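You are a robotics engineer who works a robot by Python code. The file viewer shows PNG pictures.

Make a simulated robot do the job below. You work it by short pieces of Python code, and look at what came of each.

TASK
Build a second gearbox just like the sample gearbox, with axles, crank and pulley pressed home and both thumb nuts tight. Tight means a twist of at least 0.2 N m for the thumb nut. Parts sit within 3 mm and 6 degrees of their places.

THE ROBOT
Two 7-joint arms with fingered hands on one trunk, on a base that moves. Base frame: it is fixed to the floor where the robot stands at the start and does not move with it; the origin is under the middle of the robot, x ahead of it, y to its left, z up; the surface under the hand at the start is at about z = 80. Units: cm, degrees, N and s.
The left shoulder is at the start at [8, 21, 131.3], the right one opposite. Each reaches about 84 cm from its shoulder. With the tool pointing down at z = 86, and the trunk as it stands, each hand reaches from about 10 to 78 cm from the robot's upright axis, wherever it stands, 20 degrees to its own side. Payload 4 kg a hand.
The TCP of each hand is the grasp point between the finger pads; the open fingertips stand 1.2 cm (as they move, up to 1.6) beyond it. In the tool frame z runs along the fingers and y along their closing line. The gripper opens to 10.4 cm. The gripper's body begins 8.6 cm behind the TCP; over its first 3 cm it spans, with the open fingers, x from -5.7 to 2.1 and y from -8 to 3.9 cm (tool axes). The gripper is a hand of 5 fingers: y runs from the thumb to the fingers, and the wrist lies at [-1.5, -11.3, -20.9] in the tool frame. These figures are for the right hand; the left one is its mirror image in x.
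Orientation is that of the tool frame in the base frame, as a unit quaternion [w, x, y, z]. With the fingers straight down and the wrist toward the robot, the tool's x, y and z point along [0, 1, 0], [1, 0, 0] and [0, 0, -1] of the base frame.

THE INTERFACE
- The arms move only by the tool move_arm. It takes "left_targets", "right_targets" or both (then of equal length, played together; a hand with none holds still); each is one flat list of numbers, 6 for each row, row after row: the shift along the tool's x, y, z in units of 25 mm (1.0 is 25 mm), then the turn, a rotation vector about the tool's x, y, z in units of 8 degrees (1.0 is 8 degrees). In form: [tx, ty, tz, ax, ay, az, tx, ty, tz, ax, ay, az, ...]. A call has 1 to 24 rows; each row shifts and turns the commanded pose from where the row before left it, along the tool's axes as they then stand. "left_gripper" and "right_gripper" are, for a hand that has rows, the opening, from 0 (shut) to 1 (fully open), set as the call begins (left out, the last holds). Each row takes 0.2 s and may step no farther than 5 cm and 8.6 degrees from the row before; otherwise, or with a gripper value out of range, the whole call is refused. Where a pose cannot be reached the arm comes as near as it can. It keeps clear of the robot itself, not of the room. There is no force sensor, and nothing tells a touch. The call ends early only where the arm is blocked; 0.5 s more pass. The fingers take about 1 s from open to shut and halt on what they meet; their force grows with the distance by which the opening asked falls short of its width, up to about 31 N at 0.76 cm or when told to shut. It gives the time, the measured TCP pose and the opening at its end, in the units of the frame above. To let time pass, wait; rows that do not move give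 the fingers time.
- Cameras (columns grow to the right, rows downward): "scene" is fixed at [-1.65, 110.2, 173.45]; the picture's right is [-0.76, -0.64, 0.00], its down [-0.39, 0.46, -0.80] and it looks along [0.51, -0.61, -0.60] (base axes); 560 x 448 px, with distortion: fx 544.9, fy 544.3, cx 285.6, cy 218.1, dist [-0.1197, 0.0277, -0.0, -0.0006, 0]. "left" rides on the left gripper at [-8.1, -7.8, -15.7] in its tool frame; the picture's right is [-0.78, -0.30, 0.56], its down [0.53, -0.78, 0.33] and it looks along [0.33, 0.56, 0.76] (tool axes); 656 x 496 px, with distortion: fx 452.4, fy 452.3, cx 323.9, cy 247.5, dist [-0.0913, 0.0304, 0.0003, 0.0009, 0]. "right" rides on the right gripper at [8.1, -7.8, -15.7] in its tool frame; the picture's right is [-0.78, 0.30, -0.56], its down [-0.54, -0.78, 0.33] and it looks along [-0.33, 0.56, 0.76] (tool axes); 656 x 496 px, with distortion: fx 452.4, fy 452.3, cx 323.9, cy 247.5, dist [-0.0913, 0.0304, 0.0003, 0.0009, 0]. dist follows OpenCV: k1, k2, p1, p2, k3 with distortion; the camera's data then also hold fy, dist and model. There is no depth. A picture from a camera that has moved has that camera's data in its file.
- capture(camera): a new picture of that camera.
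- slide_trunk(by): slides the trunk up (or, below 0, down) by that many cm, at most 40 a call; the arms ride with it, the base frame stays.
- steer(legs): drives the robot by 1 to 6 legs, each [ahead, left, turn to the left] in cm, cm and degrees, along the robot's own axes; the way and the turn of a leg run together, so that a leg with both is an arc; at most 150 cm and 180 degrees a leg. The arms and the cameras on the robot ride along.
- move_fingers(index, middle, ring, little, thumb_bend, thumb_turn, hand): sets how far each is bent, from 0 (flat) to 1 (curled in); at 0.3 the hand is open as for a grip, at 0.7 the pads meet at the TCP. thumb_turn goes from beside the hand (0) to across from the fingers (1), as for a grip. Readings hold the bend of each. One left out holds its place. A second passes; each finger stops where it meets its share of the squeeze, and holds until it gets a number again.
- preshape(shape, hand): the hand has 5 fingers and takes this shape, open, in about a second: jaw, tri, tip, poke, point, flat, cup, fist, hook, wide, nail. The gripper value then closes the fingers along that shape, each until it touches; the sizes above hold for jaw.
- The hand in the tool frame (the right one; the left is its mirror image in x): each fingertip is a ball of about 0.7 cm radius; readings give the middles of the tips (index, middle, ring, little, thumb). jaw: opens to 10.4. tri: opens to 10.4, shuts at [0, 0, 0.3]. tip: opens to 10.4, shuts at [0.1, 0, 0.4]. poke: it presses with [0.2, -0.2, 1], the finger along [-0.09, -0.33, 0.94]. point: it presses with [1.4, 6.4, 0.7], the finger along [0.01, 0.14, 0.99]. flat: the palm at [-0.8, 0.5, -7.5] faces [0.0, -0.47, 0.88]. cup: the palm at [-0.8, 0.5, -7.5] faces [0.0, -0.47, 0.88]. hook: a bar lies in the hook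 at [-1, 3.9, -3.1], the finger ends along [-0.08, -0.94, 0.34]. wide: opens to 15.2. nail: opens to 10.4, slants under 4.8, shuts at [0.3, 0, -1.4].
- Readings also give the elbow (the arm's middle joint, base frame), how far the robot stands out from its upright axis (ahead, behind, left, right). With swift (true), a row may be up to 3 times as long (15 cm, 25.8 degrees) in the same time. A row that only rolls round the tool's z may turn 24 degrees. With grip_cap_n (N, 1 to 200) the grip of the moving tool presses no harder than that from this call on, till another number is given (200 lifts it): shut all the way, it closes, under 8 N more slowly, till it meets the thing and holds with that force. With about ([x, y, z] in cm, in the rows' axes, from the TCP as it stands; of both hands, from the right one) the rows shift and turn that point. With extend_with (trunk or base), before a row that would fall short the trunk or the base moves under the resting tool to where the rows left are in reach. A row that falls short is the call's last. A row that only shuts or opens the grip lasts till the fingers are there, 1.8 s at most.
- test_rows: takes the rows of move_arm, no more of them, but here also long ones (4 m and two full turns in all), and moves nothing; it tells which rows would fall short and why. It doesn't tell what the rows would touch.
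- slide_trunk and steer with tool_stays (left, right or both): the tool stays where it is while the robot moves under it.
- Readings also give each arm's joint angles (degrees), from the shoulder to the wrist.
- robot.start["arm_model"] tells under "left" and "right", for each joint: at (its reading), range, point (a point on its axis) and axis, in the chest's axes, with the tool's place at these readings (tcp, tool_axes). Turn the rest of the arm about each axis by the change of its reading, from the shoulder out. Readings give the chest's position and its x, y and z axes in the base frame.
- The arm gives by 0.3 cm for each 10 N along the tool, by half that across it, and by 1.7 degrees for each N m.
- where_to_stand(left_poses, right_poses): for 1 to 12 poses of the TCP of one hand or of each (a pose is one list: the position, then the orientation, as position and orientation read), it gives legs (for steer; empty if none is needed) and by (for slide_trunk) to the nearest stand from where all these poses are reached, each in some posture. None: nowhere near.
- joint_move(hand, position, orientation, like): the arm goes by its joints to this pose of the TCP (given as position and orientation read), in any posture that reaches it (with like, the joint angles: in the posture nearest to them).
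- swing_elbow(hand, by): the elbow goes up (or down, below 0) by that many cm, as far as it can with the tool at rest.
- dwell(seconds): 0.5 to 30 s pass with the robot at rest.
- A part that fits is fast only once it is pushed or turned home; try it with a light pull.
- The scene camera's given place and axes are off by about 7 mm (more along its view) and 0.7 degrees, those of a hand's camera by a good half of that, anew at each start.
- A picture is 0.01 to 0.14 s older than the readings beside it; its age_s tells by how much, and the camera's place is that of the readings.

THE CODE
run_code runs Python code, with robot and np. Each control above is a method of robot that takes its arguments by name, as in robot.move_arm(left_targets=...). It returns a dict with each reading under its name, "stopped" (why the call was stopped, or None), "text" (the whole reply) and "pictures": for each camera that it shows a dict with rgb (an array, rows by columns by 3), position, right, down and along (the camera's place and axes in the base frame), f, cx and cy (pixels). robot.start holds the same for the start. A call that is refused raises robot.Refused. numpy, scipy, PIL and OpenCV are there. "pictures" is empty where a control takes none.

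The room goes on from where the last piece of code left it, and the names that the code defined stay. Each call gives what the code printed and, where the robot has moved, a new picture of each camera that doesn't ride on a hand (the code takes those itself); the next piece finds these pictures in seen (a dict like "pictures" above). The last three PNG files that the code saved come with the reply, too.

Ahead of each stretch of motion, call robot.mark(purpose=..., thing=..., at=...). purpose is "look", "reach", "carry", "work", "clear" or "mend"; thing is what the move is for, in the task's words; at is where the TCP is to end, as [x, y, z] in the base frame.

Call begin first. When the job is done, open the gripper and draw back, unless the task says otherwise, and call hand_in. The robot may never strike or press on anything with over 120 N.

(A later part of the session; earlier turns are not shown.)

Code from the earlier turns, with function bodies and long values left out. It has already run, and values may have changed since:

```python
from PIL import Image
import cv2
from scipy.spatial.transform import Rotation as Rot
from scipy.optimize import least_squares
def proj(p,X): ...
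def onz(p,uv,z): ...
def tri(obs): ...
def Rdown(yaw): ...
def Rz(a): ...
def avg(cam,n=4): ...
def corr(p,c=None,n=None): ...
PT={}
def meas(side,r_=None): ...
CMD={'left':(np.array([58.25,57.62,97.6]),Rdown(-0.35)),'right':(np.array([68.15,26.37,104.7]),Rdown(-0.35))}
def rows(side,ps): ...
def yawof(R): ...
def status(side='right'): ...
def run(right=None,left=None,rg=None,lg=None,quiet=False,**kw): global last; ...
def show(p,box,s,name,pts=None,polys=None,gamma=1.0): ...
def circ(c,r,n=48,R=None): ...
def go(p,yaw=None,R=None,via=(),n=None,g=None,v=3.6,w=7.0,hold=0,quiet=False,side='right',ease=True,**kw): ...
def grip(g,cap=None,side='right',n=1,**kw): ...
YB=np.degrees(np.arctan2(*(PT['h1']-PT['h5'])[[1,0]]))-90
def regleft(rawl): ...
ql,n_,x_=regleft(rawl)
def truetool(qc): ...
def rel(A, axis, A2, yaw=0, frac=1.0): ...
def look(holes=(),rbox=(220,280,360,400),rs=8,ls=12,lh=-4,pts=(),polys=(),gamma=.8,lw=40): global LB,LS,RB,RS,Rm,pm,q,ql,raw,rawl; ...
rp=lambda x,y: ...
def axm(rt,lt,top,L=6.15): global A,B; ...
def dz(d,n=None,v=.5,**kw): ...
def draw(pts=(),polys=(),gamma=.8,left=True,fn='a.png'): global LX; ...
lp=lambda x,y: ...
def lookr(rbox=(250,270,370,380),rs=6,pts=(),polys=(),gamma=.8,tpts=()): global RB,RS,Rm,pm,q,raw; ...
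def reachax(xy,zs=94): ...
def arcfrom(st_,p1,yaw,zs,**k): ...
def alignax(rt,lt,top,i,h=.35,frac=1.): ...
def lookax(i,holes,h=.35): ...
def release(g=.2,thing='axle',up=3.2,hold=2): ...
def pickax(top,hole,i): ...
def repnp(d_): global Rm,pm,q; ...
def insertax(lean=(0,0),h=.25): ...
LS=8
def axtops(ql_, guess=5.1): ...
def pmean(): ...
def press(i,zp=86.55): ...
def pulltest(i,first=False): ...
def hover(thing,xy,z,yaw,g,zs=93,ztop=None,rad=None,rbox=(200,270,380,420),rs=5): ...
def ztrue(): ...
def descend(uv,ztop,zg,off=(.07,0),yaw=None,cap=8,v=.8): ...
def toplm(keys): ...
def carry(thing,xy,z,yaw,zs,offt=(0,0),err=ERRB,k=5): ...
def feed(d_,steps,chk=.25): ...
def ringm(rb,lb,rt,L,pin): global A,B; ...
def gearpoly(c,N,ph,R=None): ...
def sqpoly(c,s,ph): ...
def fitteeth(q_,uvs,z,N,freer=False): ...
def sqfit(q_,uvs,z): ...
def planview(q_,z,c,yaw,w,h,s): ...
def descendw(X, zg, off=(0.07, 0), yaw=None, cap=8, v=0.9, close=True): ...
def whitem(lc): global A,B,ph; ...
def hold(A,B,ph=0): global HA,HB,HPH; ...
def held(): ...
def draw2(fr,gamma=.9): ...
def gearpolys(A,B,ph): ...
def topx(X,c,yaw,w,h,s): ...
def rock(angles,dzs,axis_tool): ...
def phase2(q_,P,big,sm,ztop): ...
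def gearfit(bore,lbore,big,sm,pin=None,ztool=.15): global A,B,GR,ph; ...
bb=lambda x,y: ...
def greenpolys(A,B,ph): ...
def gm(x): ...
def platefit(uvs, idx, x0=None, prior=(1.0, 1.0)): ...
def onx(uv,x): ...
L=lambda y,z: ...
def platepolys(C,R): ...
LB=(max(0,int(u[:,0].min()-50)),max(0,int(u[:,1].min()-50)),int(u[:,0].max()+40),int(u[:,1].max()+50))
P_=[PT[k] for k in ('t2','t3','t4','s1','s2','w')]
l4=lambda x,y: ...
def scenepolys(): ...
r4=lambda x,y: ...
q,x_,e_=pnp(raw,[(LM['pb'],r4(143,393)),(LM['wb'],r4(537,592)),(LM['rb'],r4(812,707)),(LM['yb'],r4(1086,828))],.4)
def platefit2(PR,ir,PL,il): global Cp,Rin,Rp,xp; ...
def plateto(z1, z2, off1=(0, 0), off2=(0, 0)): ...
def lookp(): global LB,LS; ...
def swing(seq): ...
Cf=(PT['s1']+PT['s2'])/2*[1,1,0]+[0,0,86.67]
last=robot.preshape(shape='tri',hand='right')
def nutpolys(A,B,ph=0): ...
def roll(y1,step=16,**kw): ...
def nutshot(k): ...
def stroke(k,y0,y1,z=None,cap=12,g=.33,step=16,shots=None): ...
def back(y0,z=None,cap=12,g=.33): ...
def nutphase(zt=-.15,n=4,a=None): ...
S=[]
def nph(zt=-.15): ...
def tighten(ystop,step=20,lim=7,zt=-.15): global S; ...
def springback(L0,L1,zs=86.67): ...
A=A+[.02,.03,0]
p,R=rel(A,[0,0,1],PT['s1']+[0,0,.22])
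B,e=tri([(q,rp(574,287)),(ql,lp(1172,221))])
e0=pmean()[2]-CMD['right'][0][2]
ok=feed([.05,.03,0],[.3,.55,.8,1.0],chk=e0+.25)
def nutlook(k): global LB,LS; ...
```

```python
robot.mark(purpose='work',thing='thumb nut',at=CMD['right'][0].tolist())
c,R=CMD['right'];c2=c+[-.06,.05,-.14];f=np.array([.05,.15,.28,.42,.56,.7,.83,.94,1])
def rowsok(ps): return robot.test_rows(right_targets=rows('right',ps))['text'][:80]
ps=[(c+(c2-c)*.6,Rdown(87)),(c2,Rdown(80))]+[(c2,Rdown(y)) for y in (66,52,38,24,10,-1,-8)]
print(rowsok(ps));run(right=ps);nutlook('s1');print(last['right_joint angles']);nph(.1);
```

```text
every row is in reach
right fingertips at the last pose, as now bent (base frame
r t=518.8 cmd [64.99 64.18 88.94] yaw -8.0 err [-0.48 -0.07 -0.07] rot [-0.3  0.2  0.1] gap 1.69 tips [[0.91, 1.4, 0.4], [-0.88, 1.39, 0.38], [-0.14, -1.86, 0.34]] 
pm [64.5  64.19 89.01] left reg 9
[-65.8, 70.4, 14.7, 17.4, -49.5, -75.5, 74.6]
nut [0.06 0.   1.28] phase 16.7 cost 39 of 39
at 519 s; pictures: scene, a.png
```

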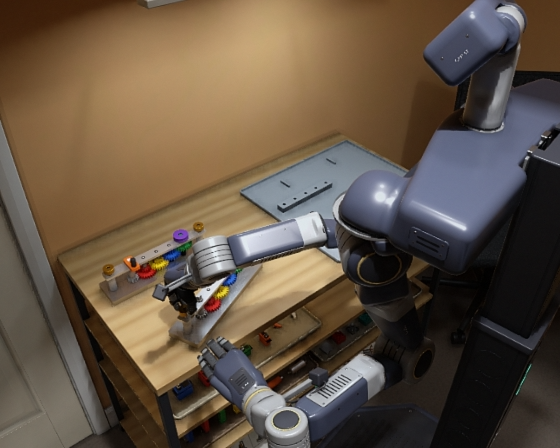

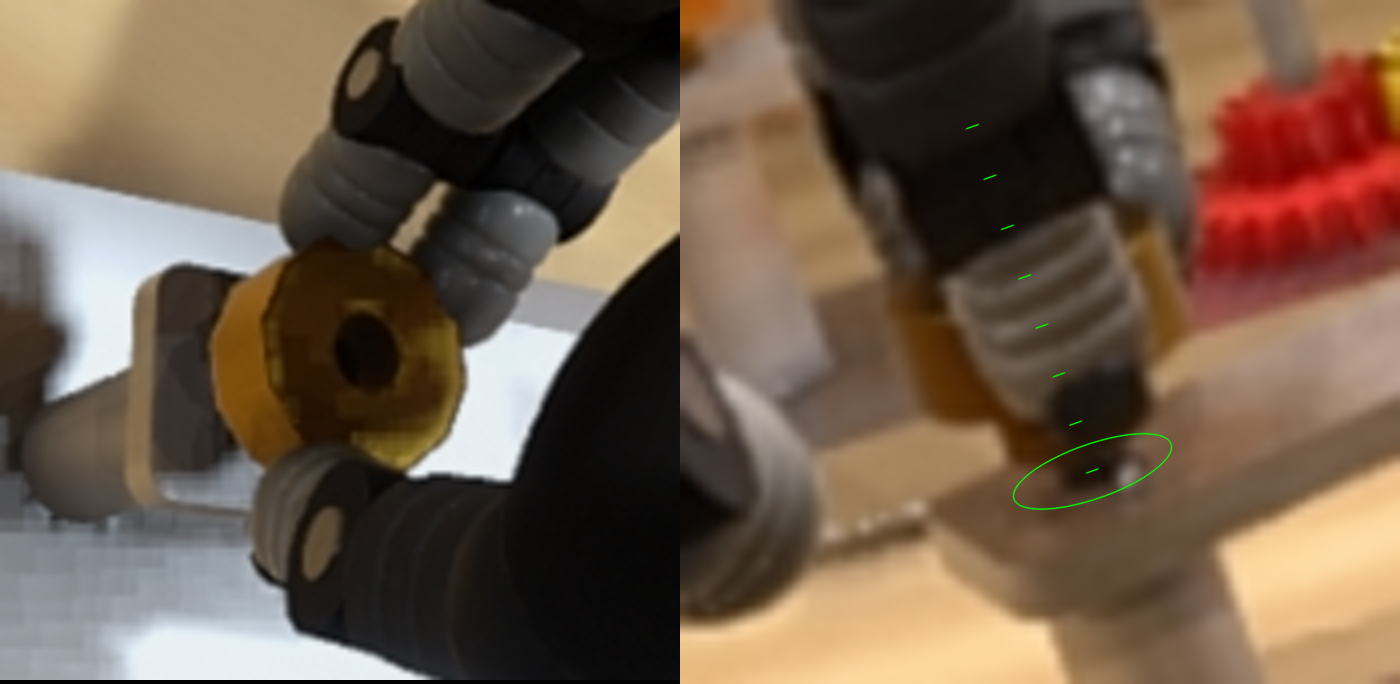

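```python
def nutshot(k):
    a,_=avg('right',2);l,_=avg('left',4);ql_,_,_=regleft(l)
    P0=PT[k]*[1,1,0]+[0,0,86.67];u=proj(ql_,P0+[0,0,1.3])[0].round().astype(int);lb=(int(u[0]-28),int(u[1]-25),int(u[0]+28),int(u[1]+25))
    side=np.cross(P0-ql_['position'],[0,0,1]);side/=np.linalg.norm(side)
    i1=show(a,(280,270,368,358),4,None,gamma=.7)[:350];i2=show(ql_,lb,7,None,None,[proj(ql_,np.array([P0+[0,0,z]-side*.08,P0+[0,0,z]+side*.08])) for z in (0,1.8,2.3)],gamma=.8)
    return np.hstack([i1,i2])
def stroke(k,y0,y1,z=None,cap=12,g=.33,step=16,shot=False):
    c,R=CMD['right'];ya=yawof(R);n=int(np.ceil(abs(y0-ya)/20))+1
    wt=np.ones(n);wt[0]=wt[-1]=.5;f=np.cumsum(wt)/wt.sum()
    ps=[(c,R)]*2+[(c,Rz((y0-ya)*a)@R) for a in f]
    if z is not None: ps[-1]=(c,ps[-1][1]);ps.append((np.r_[c[:2],z],ps[-1][1]))
    run(right=ps,rg=g,quiet=True);grip(0,cap=cap,quiet=True)
    if shot: status();S.append(nutshot(k))
    roll(y1,step=step,quiet=not shot)
S=[]
for i in range(4): stroke('s1',100,-8,z=88.65 if i==0 else None,shot=i in (0,3))
Image.fromarray(np.hstack(S)).save('a.png')
```

```text
r t=523.0 cmd [64.99 64.18 88.65] yaw 100.0 err [-0.39  0.18 -0.17] rot [-0.3 -0.5  0.2] gap 2.09 tips [[0.93, 1.69, 0.46], [-0.9, 1.62, 0.26], [-0.06, -1.83, 0.28]] 
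r t=525.1 cmd [64.99 64.18 88.65] yaw -8.0 err [-0.45  0.16 -0.22] rot [-0.1 -0.6  0.1] gap 1.88 tips [[0.79, 1.48, 0.45], [-0.9, 1.49, 0.32], [-0.29, -1.82, 0.22]] 
r t=542.6 cmd [64.99 64.18 88.65] yaw 100.0 err [-0.39  0.2  -0.15] rot [-0.1 -0.1 -0. ] gap 1.94 tips [[0.88, 1.54, 0.4], [-0.92, 1.48, 0.37], [0.02, -1.81, 0.29]] 
r t=544.6 cmd [64.99 64.18 88.65] yaw -8.0 err [-0.45  0.   -0.1 ] rot [-0.2 -0.3  0. ] gap 1.83 tips [[0.87, 1.5, 0.33], [-0.87, 1.5, 0.28], [-0.17, -1.74, 0.29]]
at 545 s; pictures: scene, a.png
```

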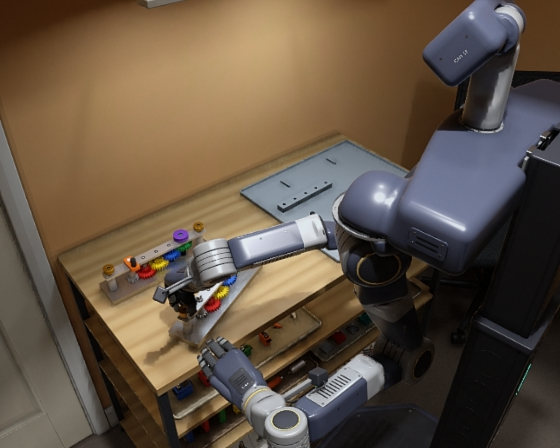

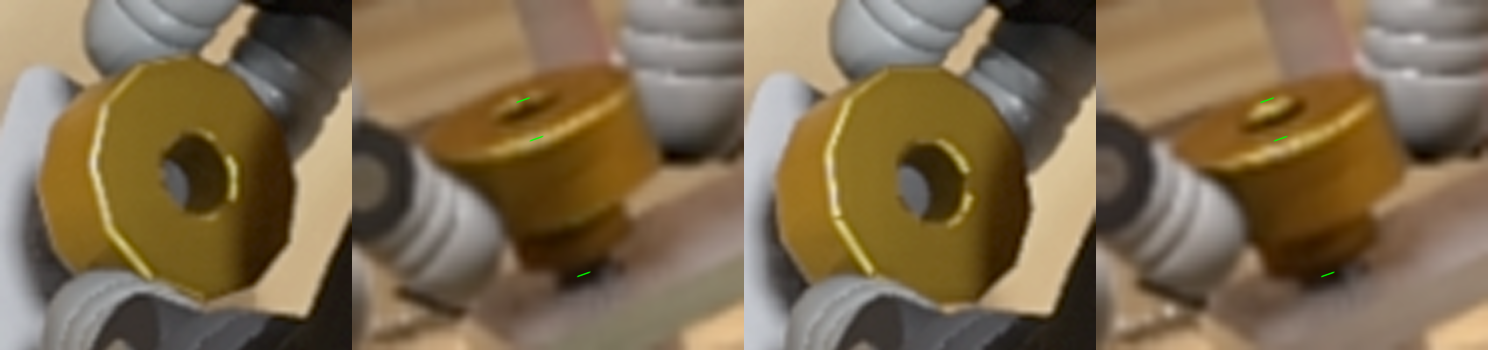

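```python
S=[]
for i in range(7): stroke('s1',100,-8,z={1:88.55,4:88.45}.get(i),shot=i in (3,6),step=18)
Image.fromarray(np.hstack(S)).save('a.png')
```

```text
r t=568.7 cmd [64.99 64.18 88.55] yaw 100.0 err [-0.33  0.26 -0.17] rot [-0.6 -0.   0.3] gap 1.92 tips [[0.85, 1.53, 0.4], [-0.92, 1.48, 0.33], [-0.07, -1.85, 0.26]] 
r t=570.6 cmd [64.99 64.18 88.55] yaw -8.0 err [-0.36  0.26 -0.2 ] rot [-0.2 -0.8 -0. ] gap 1.62 tips [[0.76, 1.39, 0.39], [-0.89, 1.29, 0.28], [-0.29, -1.91, 0.32]] 
r t=588.3 cmd [64.99 64.18 88.45] yaw 100.0 err [-0.37  0.23 -0.19] rot [-0.3 -0.1  0.1] gap 1.78 tips [[0.87, 1.49, 0.52], [-0.89, 1.41, 0.38], [-0.03, -1.87, 0.34]] 
r t=590.5 cmd [64.99 64.18 88.45] yaw -8.0 err [-0.41  0.09 -0.2 ] rot [-0.6 -0.5  0.3] gap 1.57 tips [[0.96, 1.41, 0.43], [-0.92, 1.31, 0.41], [-0.21, -1.87, 0.21]]
at 591 s; pictures: scene, a.png
```

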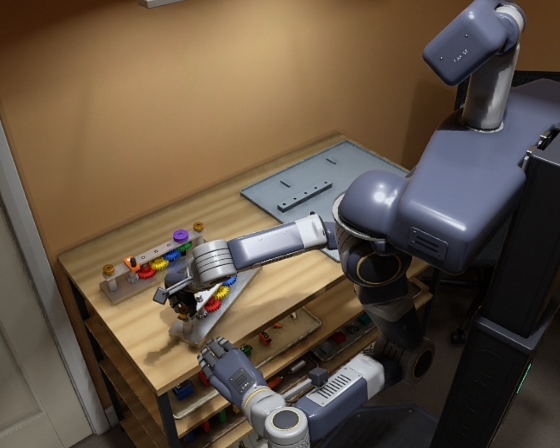

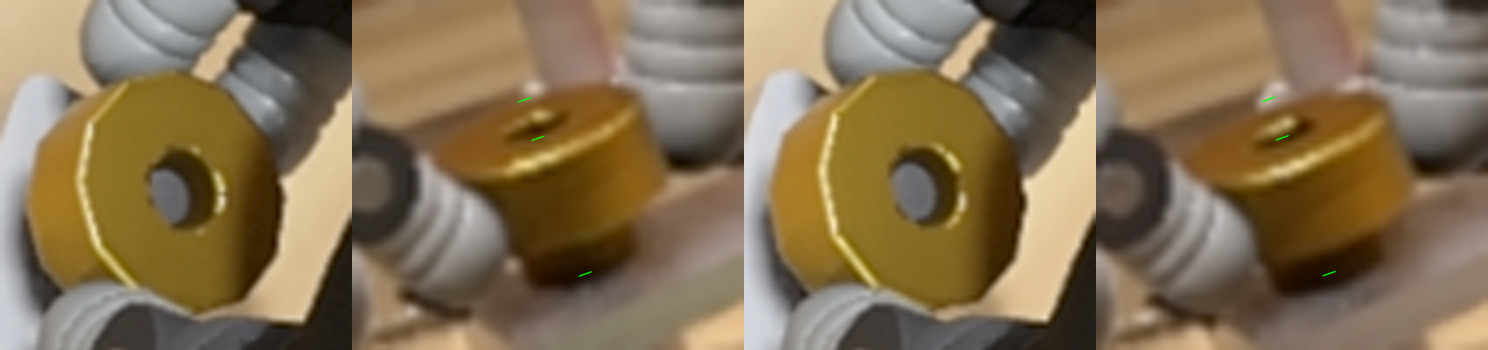

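```python
S=[]
back(100,cap=16);p0,im=nph(-.15);S.append(im);roll(-8);p1,im=nph(-.15);S.append(im);print('lag',(p0-p1+6)%30-6)
Image.fromarray(np.hstack(S)).save('a.png')
```

```text
r t=594.7 cmd [64.99 64.18 88.45] yaw 100.0 err [-0.35  0.2  -0.22] rot [-0.4 -0.2  0.2] gap 1.74 tips [[0.89, 1.55, 0.45], [-0.92, 1.54, 0.37], [-0.01, -1.87, 0.3]] 
nut [0.1  0.04 1.29] phase 21.7 cost 22 of 22
r t=596.8 cmd [64.99 64.18 88.45] yaw -8.0 err [-0.45  0.06 -0.22] rot [-0.3 -0.4  0.3] gap 1.54 tips [[1.0, 1.53, 0.4], [-0.89, 1.44, 0.32], [-0.29, -1.77, 0.3]] 
nut [-0.04  0.05  1.28] phase 13.1 cost 37 of 37
lag 8.6
at 597 s; pictures: scene, a.png
```

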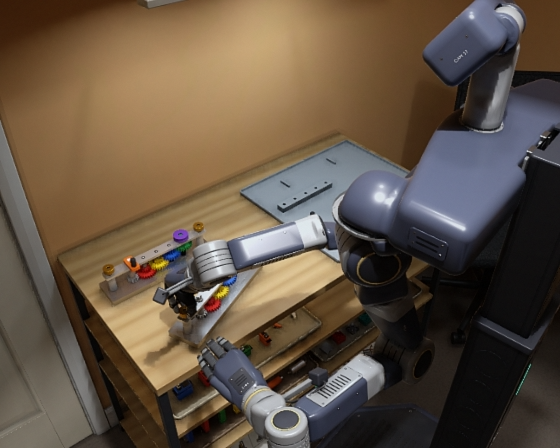

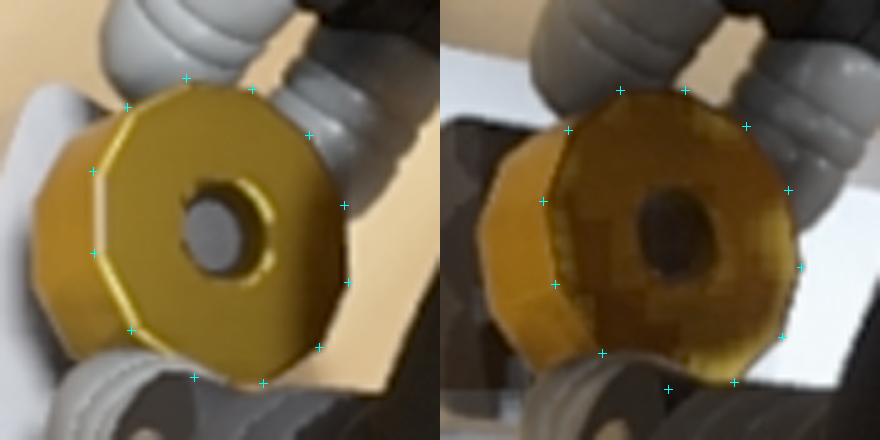

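```python
def wind(): 
    p,R=meas('right');return np.degrees(Rot.from_matrix(R@CMD['right'][1].T).as_rotvec())[2],last['right_fingertips'][4][0]
def finalstroke():
    global S
    back(100,cap=200);p0,im=nph(-.15);S=[im]
    for y in (72,46,20,-6):
        y_=yawof(CMD['right'][1]);roll(y,step=13);p1,im=nph(-.15);S.append(im);w,tx=wind();print('   lag %.1f of %.0f, wrist %.2f thumb %.2f'%((p0-p1+3)%30-3,y_-y,w,tx));p0=p1
        if tx<-.75 or w>.75: break
    Image.fromarray(np.hstack(S[-4:])).save('a.png')
finalstroke()
```

```text
r t=601.4 cmd [64.99 64.18 88.45] yaw 100.0 err [-0.41  0.05 -0.15] rot [-0.1 -0.2  0.1] gap 1.49 tips [[0.8, 1.55, 0.4], [-1.14, 1.2, 0.32], [-0.04, -1.57, 0.3]] 
nut [-0.01  0.17  1.26] phase 2.4 cost 46 of 46
r t=602.7 cmd [64.99 64.18 88.45] yaw 72.0 err [-0.4   0.02 -0.16] rot [-0.4 -0.1  0.5] gap 1.33 tips [[1.11, 1.34, 0.4], [-1.15, 1.28, 0.27], [-0.3, -1.63, 0.09]] 
nut [0.04 0.16 1.28] phase 19.7 cost 32 of 32
   lag 12.7 of 28, wrist 0.51 thumb -0.30
r t=603.8 cmd [64.99 64.18 88.45] yaw 46.0 err [-0.38 -0.09 -0.12] rot [-0.2  0.1  0.3] gap 1.43 tips [[0.7, 1.68, 0.4], [-1.08, 0.95, 0.22], [0.41, -1.64, 0.29]] 
nut [0.19 0.15 1.27] phase 10.7 cost 62 of 75
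   lag 9.0 of 26, wrist 0.31 thumb 0.41
r t=604.8 cmd [64.99 64.18 88.45] yaw 20.0 err [-0.43  0.18 -0.16] rot [-0.5 -0.3  0.1] gap 1.41 tips [[0.54, 1.49, 0.26], [-0.87, 1.45, 0.26], [-0.55, -1.61, 0.17]] 
nut [ 0.02 -0.01  1.29] phase 9.4 cost 63 of 63
   lag 1.3 of 26, wrist 0.11 thumb -0.55
r t=605.9 cmd [64.99 64.18 88.45] yaw -6.0 err [-0.53  0.11 -0.12] rot [-0.5 -0.3  0.1] gap 1.38 tips [[0.86, 1.33, 0.39], [-0.91, 1.26, 0.31], [-0.55, -1.61, 0.17]] 
nut [ 0.07 -0.02  1.3 ] phase 6.4 cost 73 of 79
   lag 3.0 of 26, wrist 0.09 thumb -0.55
at 606 s; pictures: scene, a.png
```

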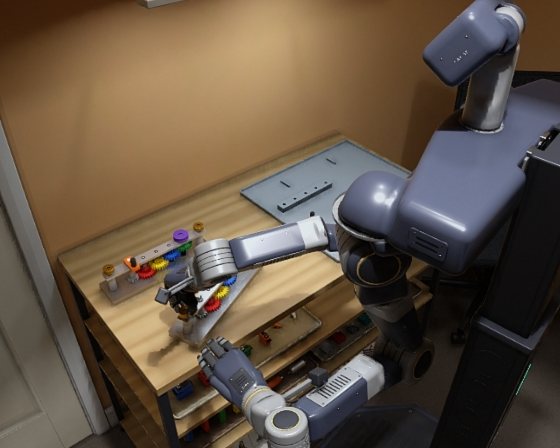

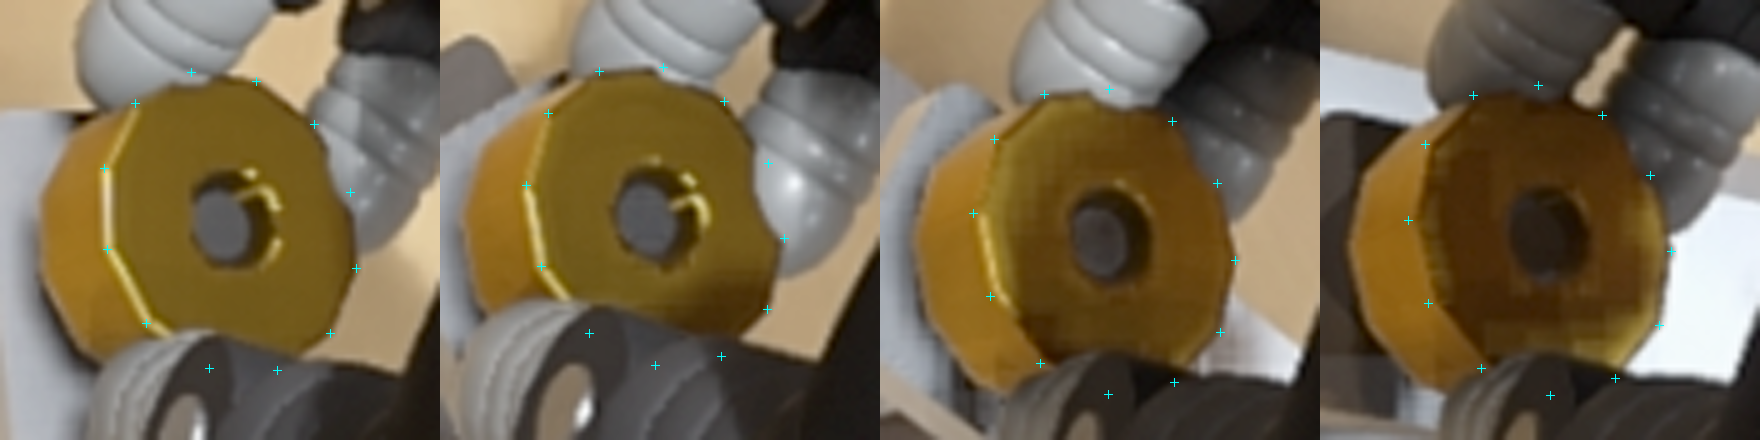

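```python
def steps(ys,txlim=-.75,wlim=.75,laglim=99):
    global S
    p0,im=nph(-.15);S=[im]
    for y in ys:
        y_=yawof(CMD['right'][1]);roll(y,step=13);p1,im=nph(-.15);S.append(im);w,tx=wind();lag=(p0-p1+3)%30-3;print('   lag %.1f of %.0f, wrist %.2f thumb %.2f'%(lag,y_-y,w,tx));p0=p1
        if tx<txlim or w>wlim or lag>laglim: break
    Image.fromarray(np.hstack(S[-4:])).save('a.png')
back(100,cap=20);Image.fromarray(nutshot('s1')).save('b.png');steps((74,48,22,-4),laglim=20)
```

```text
r t=610.3 cmd [64.99 64.18 88.45] yaw 100.0 err [-0.33  0.22 -0.01] rot [-0.3 -0.1  0.2] gap 2.15 tips [[0.91, 1.8, 0.34], [-0.93, 1.53, 0.33], [-0.05, -1.77, 0.26]] 
nut [0.22 0.06 1.29] phase 24.8 cost 23 of 23
r t=611.4 cmd [64.99 64.18 88.45] yaw 74.0 err [-0.36  0.17  0.01] rot [-0.4 -0.3 -0.1] gap 1.79 tips [[0.9, 1.65, 0.37], [-0.85, 1.33, 0.33], [-0.09, -1.66, 0.3]] 
nut [0.18 0.02 1.27] phase 15.9 cost 32 of 69
   lag 8.9 of 26, wrist -0.10 thumb -0.09
r t=612.4 cmd [64.99 64.18 88.45] yaw 48.0 err [-0.34  0.11 -0.01] rot [-0.2 -0.2  0.3] gap 1.63 tips [[0.86, 1.54, 0.35], [-0.98, 1.35, 0.36], [-0.12, -1.82, 0.32]] 
nut [0.15 0.   1.26] phase 15.5 cost 42 of 78
   lag 0.4 of 26, wrist 0.27 thumb -0.12
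r t=613.3 cmd [64.99 64.18 88.45] yaw 22.0 err [-0.39  0.07 -0.02] rot [-0.4 -0.3  0.3] gap 1.6 tips [[0.86, 1.54, 0.35], [-0.98, 1.35, 0.36], [-0.16, -1.69, 0.35]] 
nut [ 0.14 -0.02  1.28] phase 12.2 cost 52 of 52
   lag 3.3 of 26, wrist 0.33 thumb -0.16
r t=614.3 cmd [64.99 64.18 88.45] yaw -4.0 err [-0.37  0.14 -0.2 ] rot [-0.6 -0.1  0.7] gap 1.6 tips [[0.9, 1.33, 0.23], [-0.9, 1.36, 0.46], [-0.4, -1.64, 0.31]] 
nut [ 0.04 -0.05  1.29] phase 7.2 cost 54 of 55
   lag 5.0 of 26, wrist 0.68 thumb -0.40
at 614 s; pictures: scene, b.png, a.png
```

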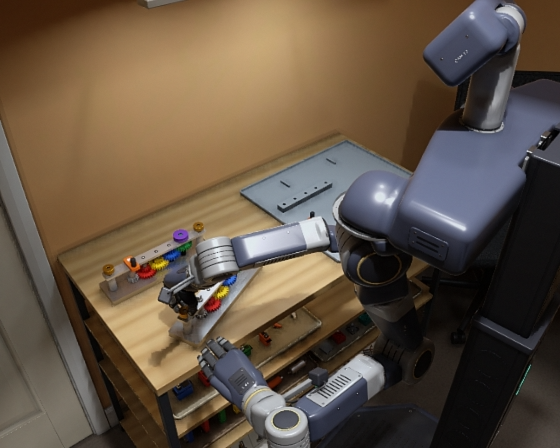

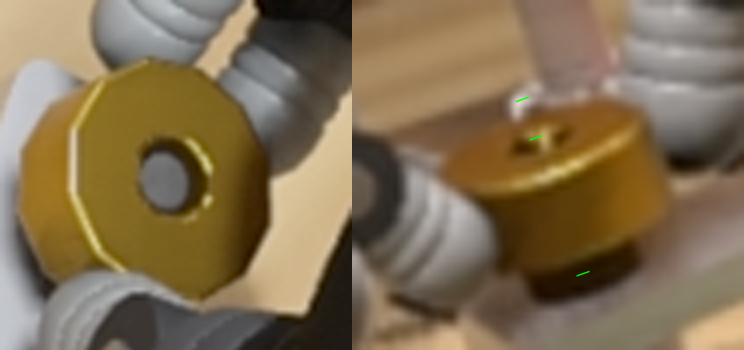

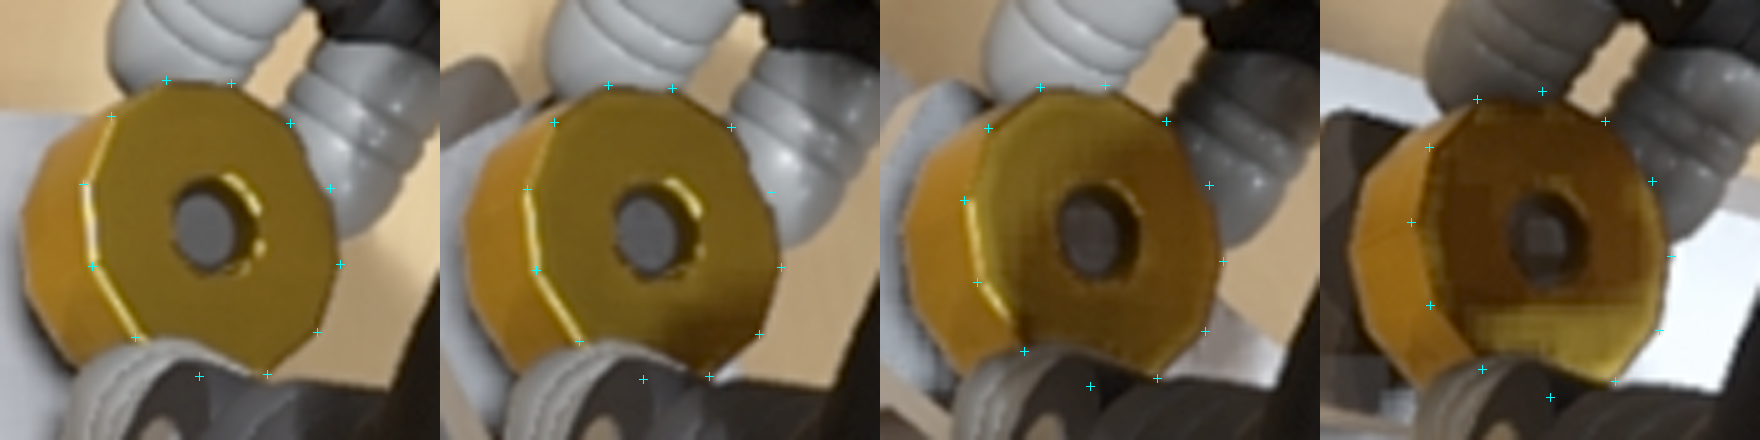

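```python
def springback(L0,L1):
    g0=cv2.cvtColor(L0['rgb'],cv2.COLOR_RGB2GRAY);g1=cv2.cvtColor(L1['rgb'],cv2.COLOR_RGB2GRAY)
    m=np.zeros_like(g0);m[:,:275]=255;m[:125,:]=255;m[440:,:480]=255
    p0=cv2.goodFeaturesToTrack(g0,300,.01,6,mask=m);p1,s_,_=cv2.calcOpticalFlowPyrLK(g0,g1,p0,None,winSize=(15,15))
    p0=p0[s_[:,0]==1,0];p1=p1[s_[:,0]==1,0];q0=corr(L0);pm0,_=truetool(q0);X=[]
    for u in p0:
        x=onz(q0,u,85.);l=(x-PT['h3'])@Rdown(YB);X.append(x if (abs(l[1])<3.5 and abs(l[0])<14) or x[0]>80 else onz(q0,u,80.5))
    X=np.array(X);ok=np.linalg.norm(X-q0['position'],axis=1)<60;X=X[ok];p0=p0[ok];p1=p1[ok];u0=proj(q0,X)
    def f(x):
        D=Rot.from_rotvec(np.radians(x[3:])).as_matrix();return np.r_[((proj(q0,(X-pm0-x[:3])@D+pm0)-u0)-(p1-p0)).ravel()/.2,x[:3]/.2,x[3:]/.5]
    s=least_squares(f,least_squares(f,np.zeros(6),loss='soft_l1').x,loss='cauchy');print(len(X),'loaded minus free: shift',s.x[:3].round(3),'turn',s.x[3:].round(3),'med res',np.median(abs(s.fun)).round(2),'-> %.2f N m'%(s.x[5]/1.7));return s.x
L1,_=avg('right',3);w1=wind()
run(right=[CMD['right']]*4,rg=.33);L0,_=avg('right',3);print(w1,wind());springback(L0,L1);pf,im=nph(-.15);print('nut angle',(pf+4)%30)
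Image.fromarray(np.hstack([L1['rgb'],L0['rgb']])).save('a.png')
```

```text
r t=616.0 cmd [64.99 64.18 88.45] yaw -4.0 err [-0.4   0.28 -0.12] rot [-0.3 -0.4  0.1] gap 3.58 tips [[0.87, 2.35, 0.32], [-0.88, 2.42, 0.43], [-0.03, -2.49, 0.33]] 
(np.float64(0.6759065850007981), -0.4) (np.float64(0.11153861659382949), -0.03)
187 loaded minus free: shift [-0.06 -0.11 -0.01] turn [-0.51  0.41  0.45] med res 4.56 -> 0.27 N m
nut [-0.1  -0.16  1.28] phase 5.0 cost 17 of 17
nut angle 9.0
at 616 s; pictures: scene, a.png
```

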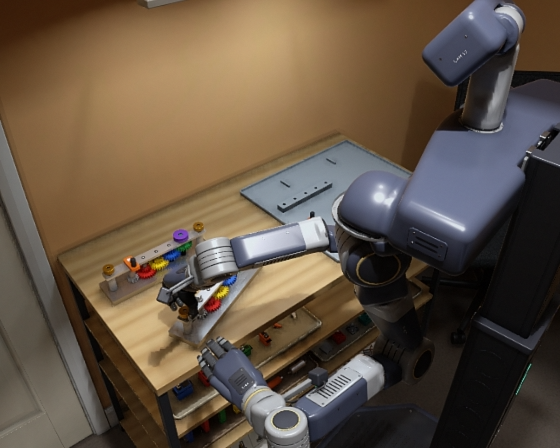

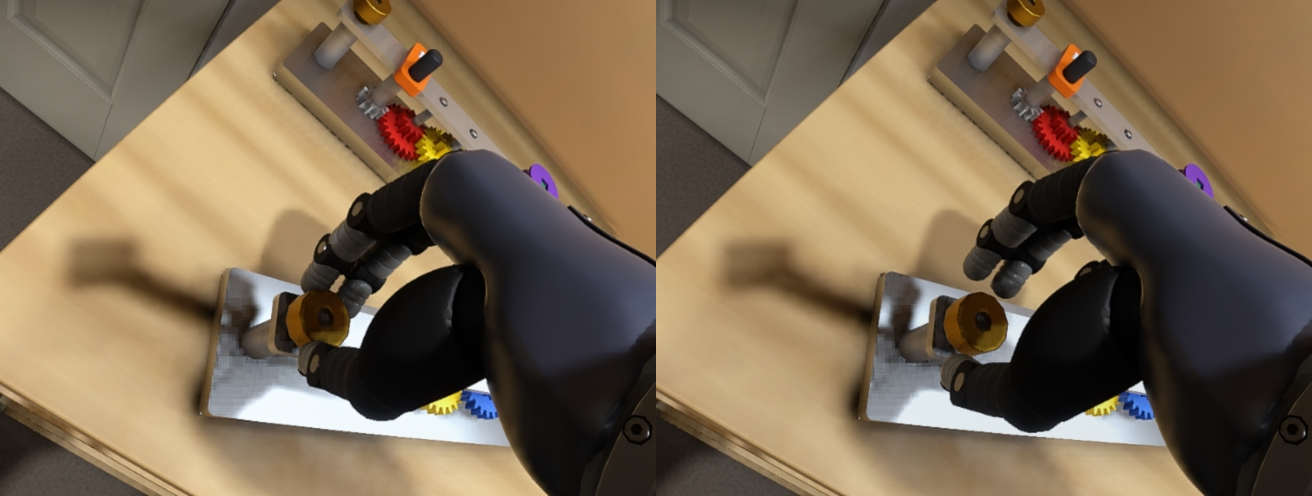

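```python
c,R=CMD['right']
run(right=[(c,Rdown(y)) for y in (5,22,40,58,68)],quiet=True)
grip(0,cap=200,n=1);p0,im=nph(-.15);S=[im];print('nut angle',(p0-68)%30)
roll(15,step=14);p1,im=nph(-.15);S.append(im);print('nut angle',(p1-15)%30,wind())
Image.fromarray(np.hstack(S)).save('a.png')
```

```text
r t=618.8 cmd [64.99 64.18 88.45] yaw 68.0 err [-0.34  0.14 -0.1 ] rot [-0.  -0.1  0.2] gap 2.22 tips [[0.84, 1.59, 0.34], [-0.92, 1.43, 0.26], [-0.03, -1.83, 0.26]] 
nut [ 0.12 -0.03  1.26] phase 16.7 cost 25 of 25
nut angle 8.700000000000003
r t=620.3 cmd [64.99 64.18 88.45] yaw 15.0 err [-0.24 -0.18 -0.1 ] rot [-0.3 -0.4  0.1] gap 1.45 tips [[0.91, 1.51, 0.34], [-1.03, 0.7, 0.11], [-0.63, -1.5, 0.11]] 
nut [ 0.28 -0.29  1.44] phase 15.9 cost 86 of 87
nut angle 0.9000000000000004 (np.float64(0.11432670326604406), -0.63)
at 620 s; pictures: scene, a.png
```

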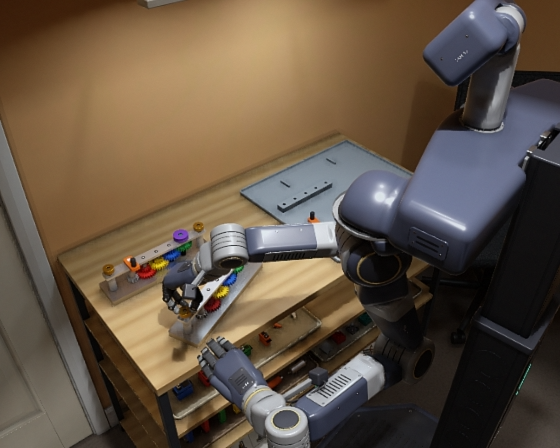

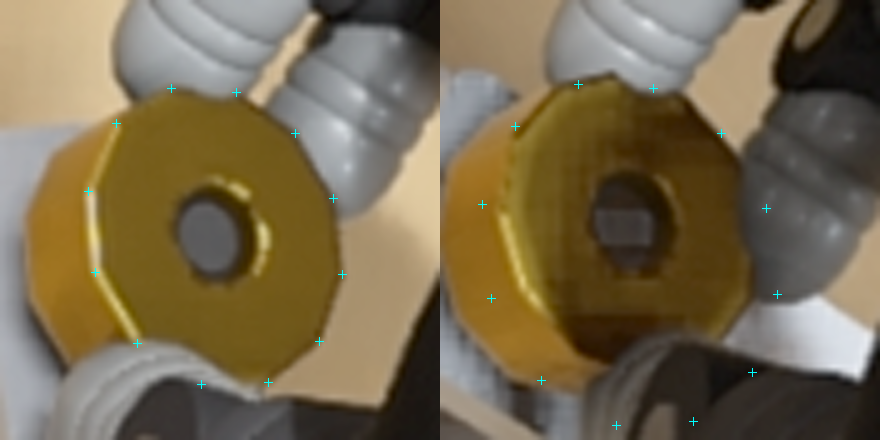

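```python
L1,Lall=avg('right',3);w1=wind()
run(right=[CMD['right']]*5,rg=.35);L0,_=avg('right',3);print(w1,wind());springback(L0,L1);pf,im=nph(-.15);print('nut angle',(pf-15)%30)
look(rbox=(150,180,420,420),rs=3,ls=2,lw=40)
Image.fromarray(np.vstack([np.hstack([a['pictures']['right']['rgb'][230:400,230:420] if 'pictures' in a else a['rgb'][230:400,230:420] for a in Lall])])).resize((1140,340)).save('c.png')
show(ql,(290,45,607,246),4,'b.png',proj(ql,P_),[proj(ql,x) for x in platepolys(Cf,Rdown(YB))[:2]],gamma=.8);Image.fromarray(im).save('a.png')
```

```text
r t=622.2 cmd [64.99 64.18 88.45] yaw 15.0 err [-0.39  0.06 -0.14] rot [-0.3 -0.2  0.2] gap 3.8 tips [[0.92, 2.52, 0.39], [-0.92, 2.63, 0.39], [-0.04, -2.73, 0.31]] 
(np.float64(0.11432670326604406), -0.63) (np.float64(0.2053585505978851), -0.04)
170 loaded minus free: shift [ 0.07 -0.17  0.07] turn [-0.08  0.26 -0.39] med res 1.88 -> -0.23 N m
nut [ 0.14 -0.15  1.28] phase 1.7 cost 10 of 10
nut angle 16.7
pm [64.71 64.29 88.47] left reg 9
at 622 s; pictures: scene, c.png, b.png, a.png
```

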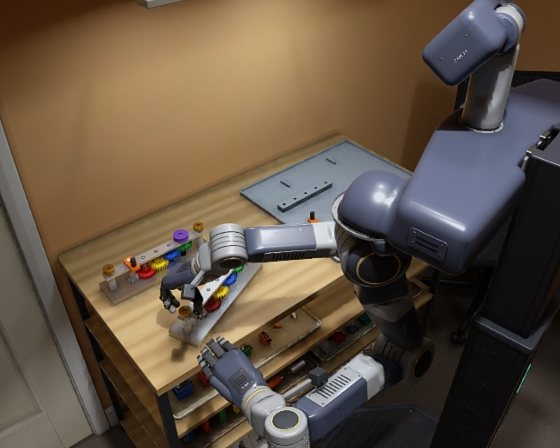

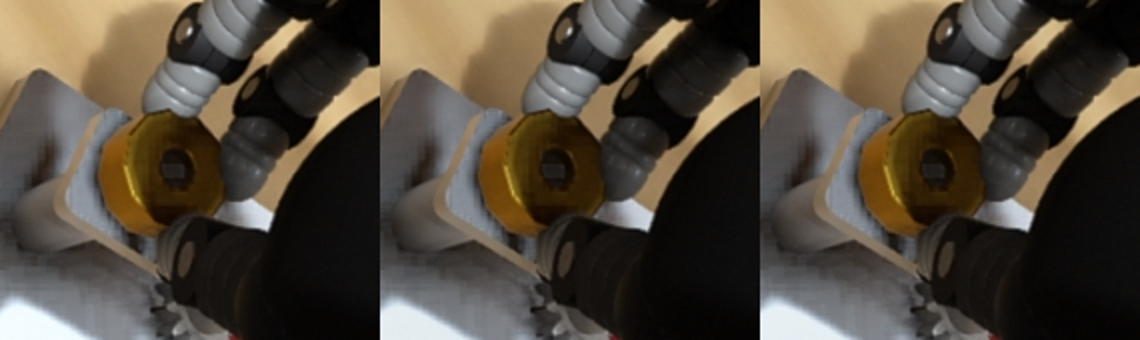

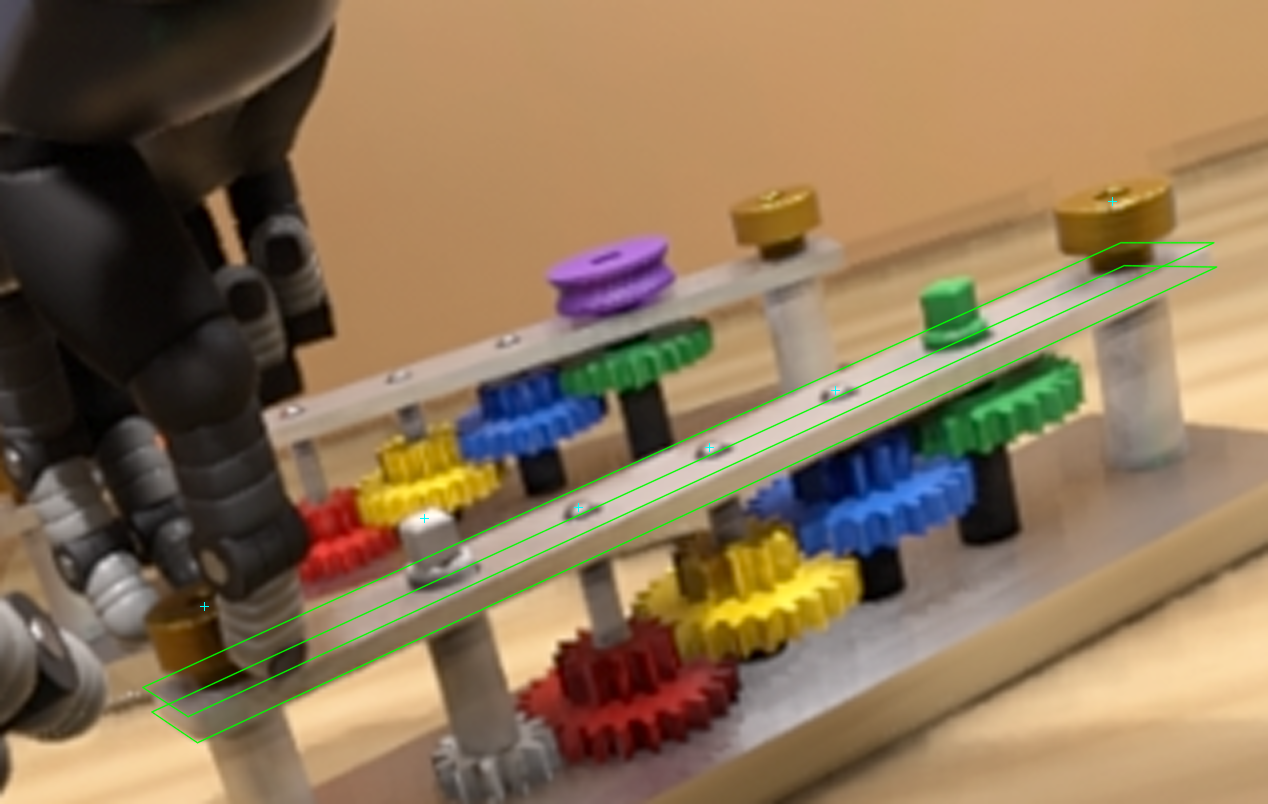

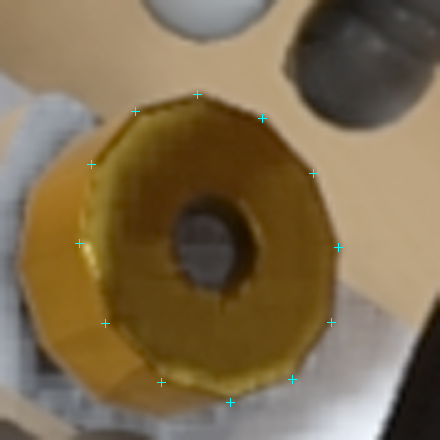

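```python
robot.mark(purpose='mend',thing='thumb nut',at=[64.99,64.18,88.2])
c,R=CMD['right'];c2=np.r_[c[:2],88.22]
run(right=[(c,Rdown(y)) for y in (22,40,58,72)]+[(c2,Rdown(75))],quiet=True)
grip(0,cap=19,n=2)
robot.mark(purpose='work',thing='thumb nut',at=[64.99,64.18,88.2])
p0,im=nph(-.3);print('nut angle',(p0-75)%30);S=[im]
for y in (60,45,30,15):
    roll(y,step=15);p1,im=nph(-.3);S.append(im);print('    nut angle %.1f'%((p1-y)%30),wind())
    if wind()[1]<-.8: break
Image.fromarray(np.hstack(S[-4:])).save('a.png')
```

```text
r t=625.2 cmd [64.99 64.18 88.22] yaw 75.0 err [-0.37 -0.01 -0.09] rot [-0.4 -0.2 -0.1] gap 1.92 tips [[0.85, 1.46, 0.43], [-0.89, 1.39, 0.32], [-0.1, -1.92, 0.23]] 
nut [0.09 0.05 1.28] phase 1.5 cost 7 of 7
nut angle 16.5
r t=626.1 cmd [64.99 64.18 88.22] yaw 60.0 err [-0.49  0.24 -0.12] rot [-0.  -0.1  0.2] gap 1.67 tips [[0.94, 1.29, 0.4], [-0.77, 1.5, 0.34], [-0.43, -1.87, 0.25]] 
nut [-0.02 -0.02  1.28] phase 18.2 cost 9 of 9
    nut angle 18.2 (np.float64(0.2330704086855462), -0.43)
r t=627.1 cmd [64.99 64.18 88.22] yaw 45.0 err [-0.41  0.35 -0.09] rot [-0.4 -0.3  0.4] gap 1.66 tips [[0.85, 1.31, 0.24], [-0.77, 1.5, 0.34], [-0.36, -1.81, 0.18]] 
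nut [-0.14  0.06  1.28] phase 6.8 cost 17 of 17
    nut angle 21.8 (np.float64(0.43925499816750274), -0.36)
r t=627.9 cmd [64.99 64.18 88.22] yaw 30.0 err [-0.47  0.33 -0.17] rot [ 0.  -0.2  0.8] gap 1.62 tips [[0.85, 1.31, 0.24], [-0.77, 1.5, 0.34], [-0.22, -1.73, 0.35]] 
nut [-0.18  0.03  1.28] phase 1.2 cost 19 of 19
    nut angle 1.2 (np.float64(0.7661798943623712), -0.22)
r t=628.7 cmd [64.99 64.18 88.22] yaw 15.0 err [-0.6   0.37 -0.05] rot [-0.3 -0.5  0.9] gap 1.61 tips [[0.87, 1.24, 0.33], [-0.89, 1.65, 0.38], [-0.32, -1.89, 0.14]] 
nut [-0.27  0.04  1.27] phase 26.8 cost 46 of 69
    nut angle 11.8 (np.float64(0.9392126423315194), -0.32)
at 629 s; pictures: scene, a.png
```

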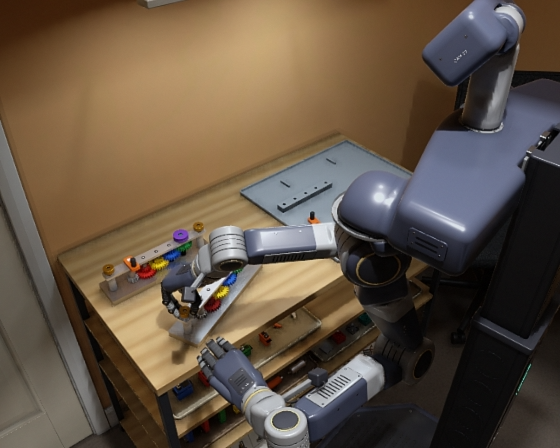

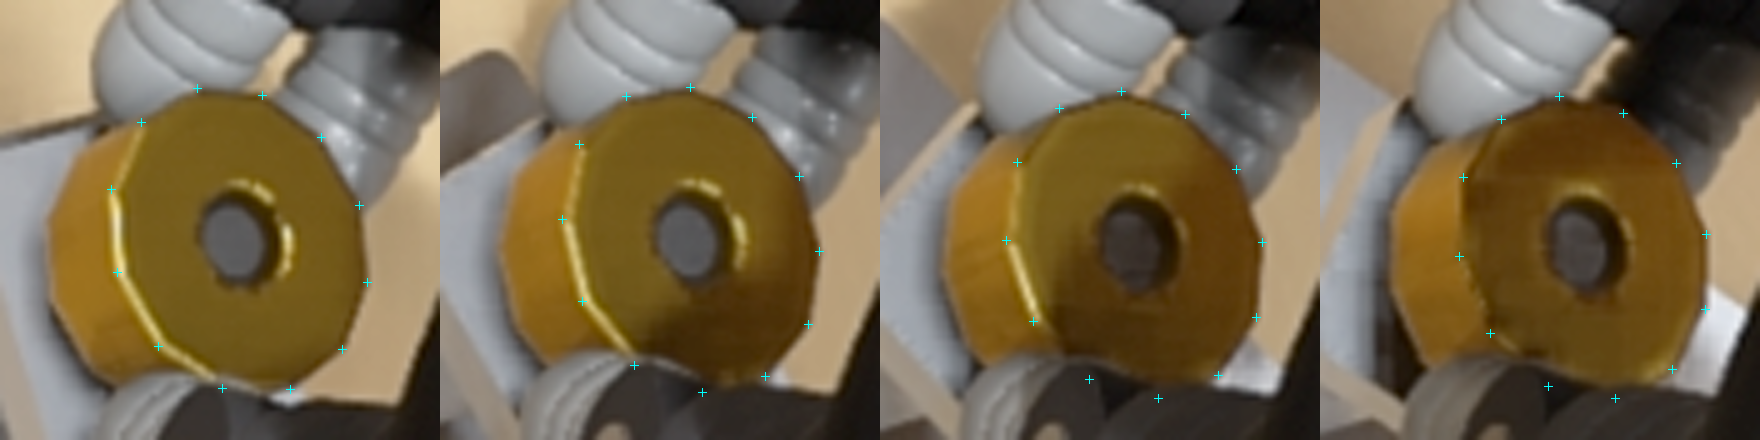

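```python
L1,_=avg('right',3);w1=wind()
robot.mark(purpose='clear',thing='thumb nut',at=(CMD['right'][0]+[0,0,4]).tolist())
run(right=[CMD['right']]*5,rg=.35);L0,_=avg('right',3);print(w1,wind());springback(L0,L1);pf,im=nph(-.3);print('nut angle',(pf-15)%30)
look(rbox=(150,180,420,420),rs=3,ls=2,lw=40)
show(ql,(290,45,607,246),4,'b.png',proj(ql,P_),[proj(ql,x) for x in platepolys(Cf,Rdown(YB))[:2]],gamma=.8)
QS=q;show(q,(200,0,620,250),3,'a.png',gamma=.8);
```

```text
r t=630.6 cmd [64.99 64.18 88.22] yaw 15.0 err [-0.35  0.29 -0.16] rot [-0.2 -0.3 -0. ] gap 3.72 tips [[0.89, 2.56, 0.37], [-0.86, 2.62, 0.39], [-0.08, -2.58, 0.28]] 
(np.float64(0.9392126423315194), -0.32) (np.float64(-0.04634362617341867), -0.08)
163 loaded minus free: shift [-0.04  0.13 -0.09] turn [ 0.05 -0.36  0.74] med res 4.29 -> 0.43 N m
nut [-0.02 -0.03  1.29] phase 23.9 cost 10 of 10
nut angle 8.899999999999999
pm [64.56 64.3  88.13] left reg 8
at 631 s; pictures: scene, b.png, a.png
```

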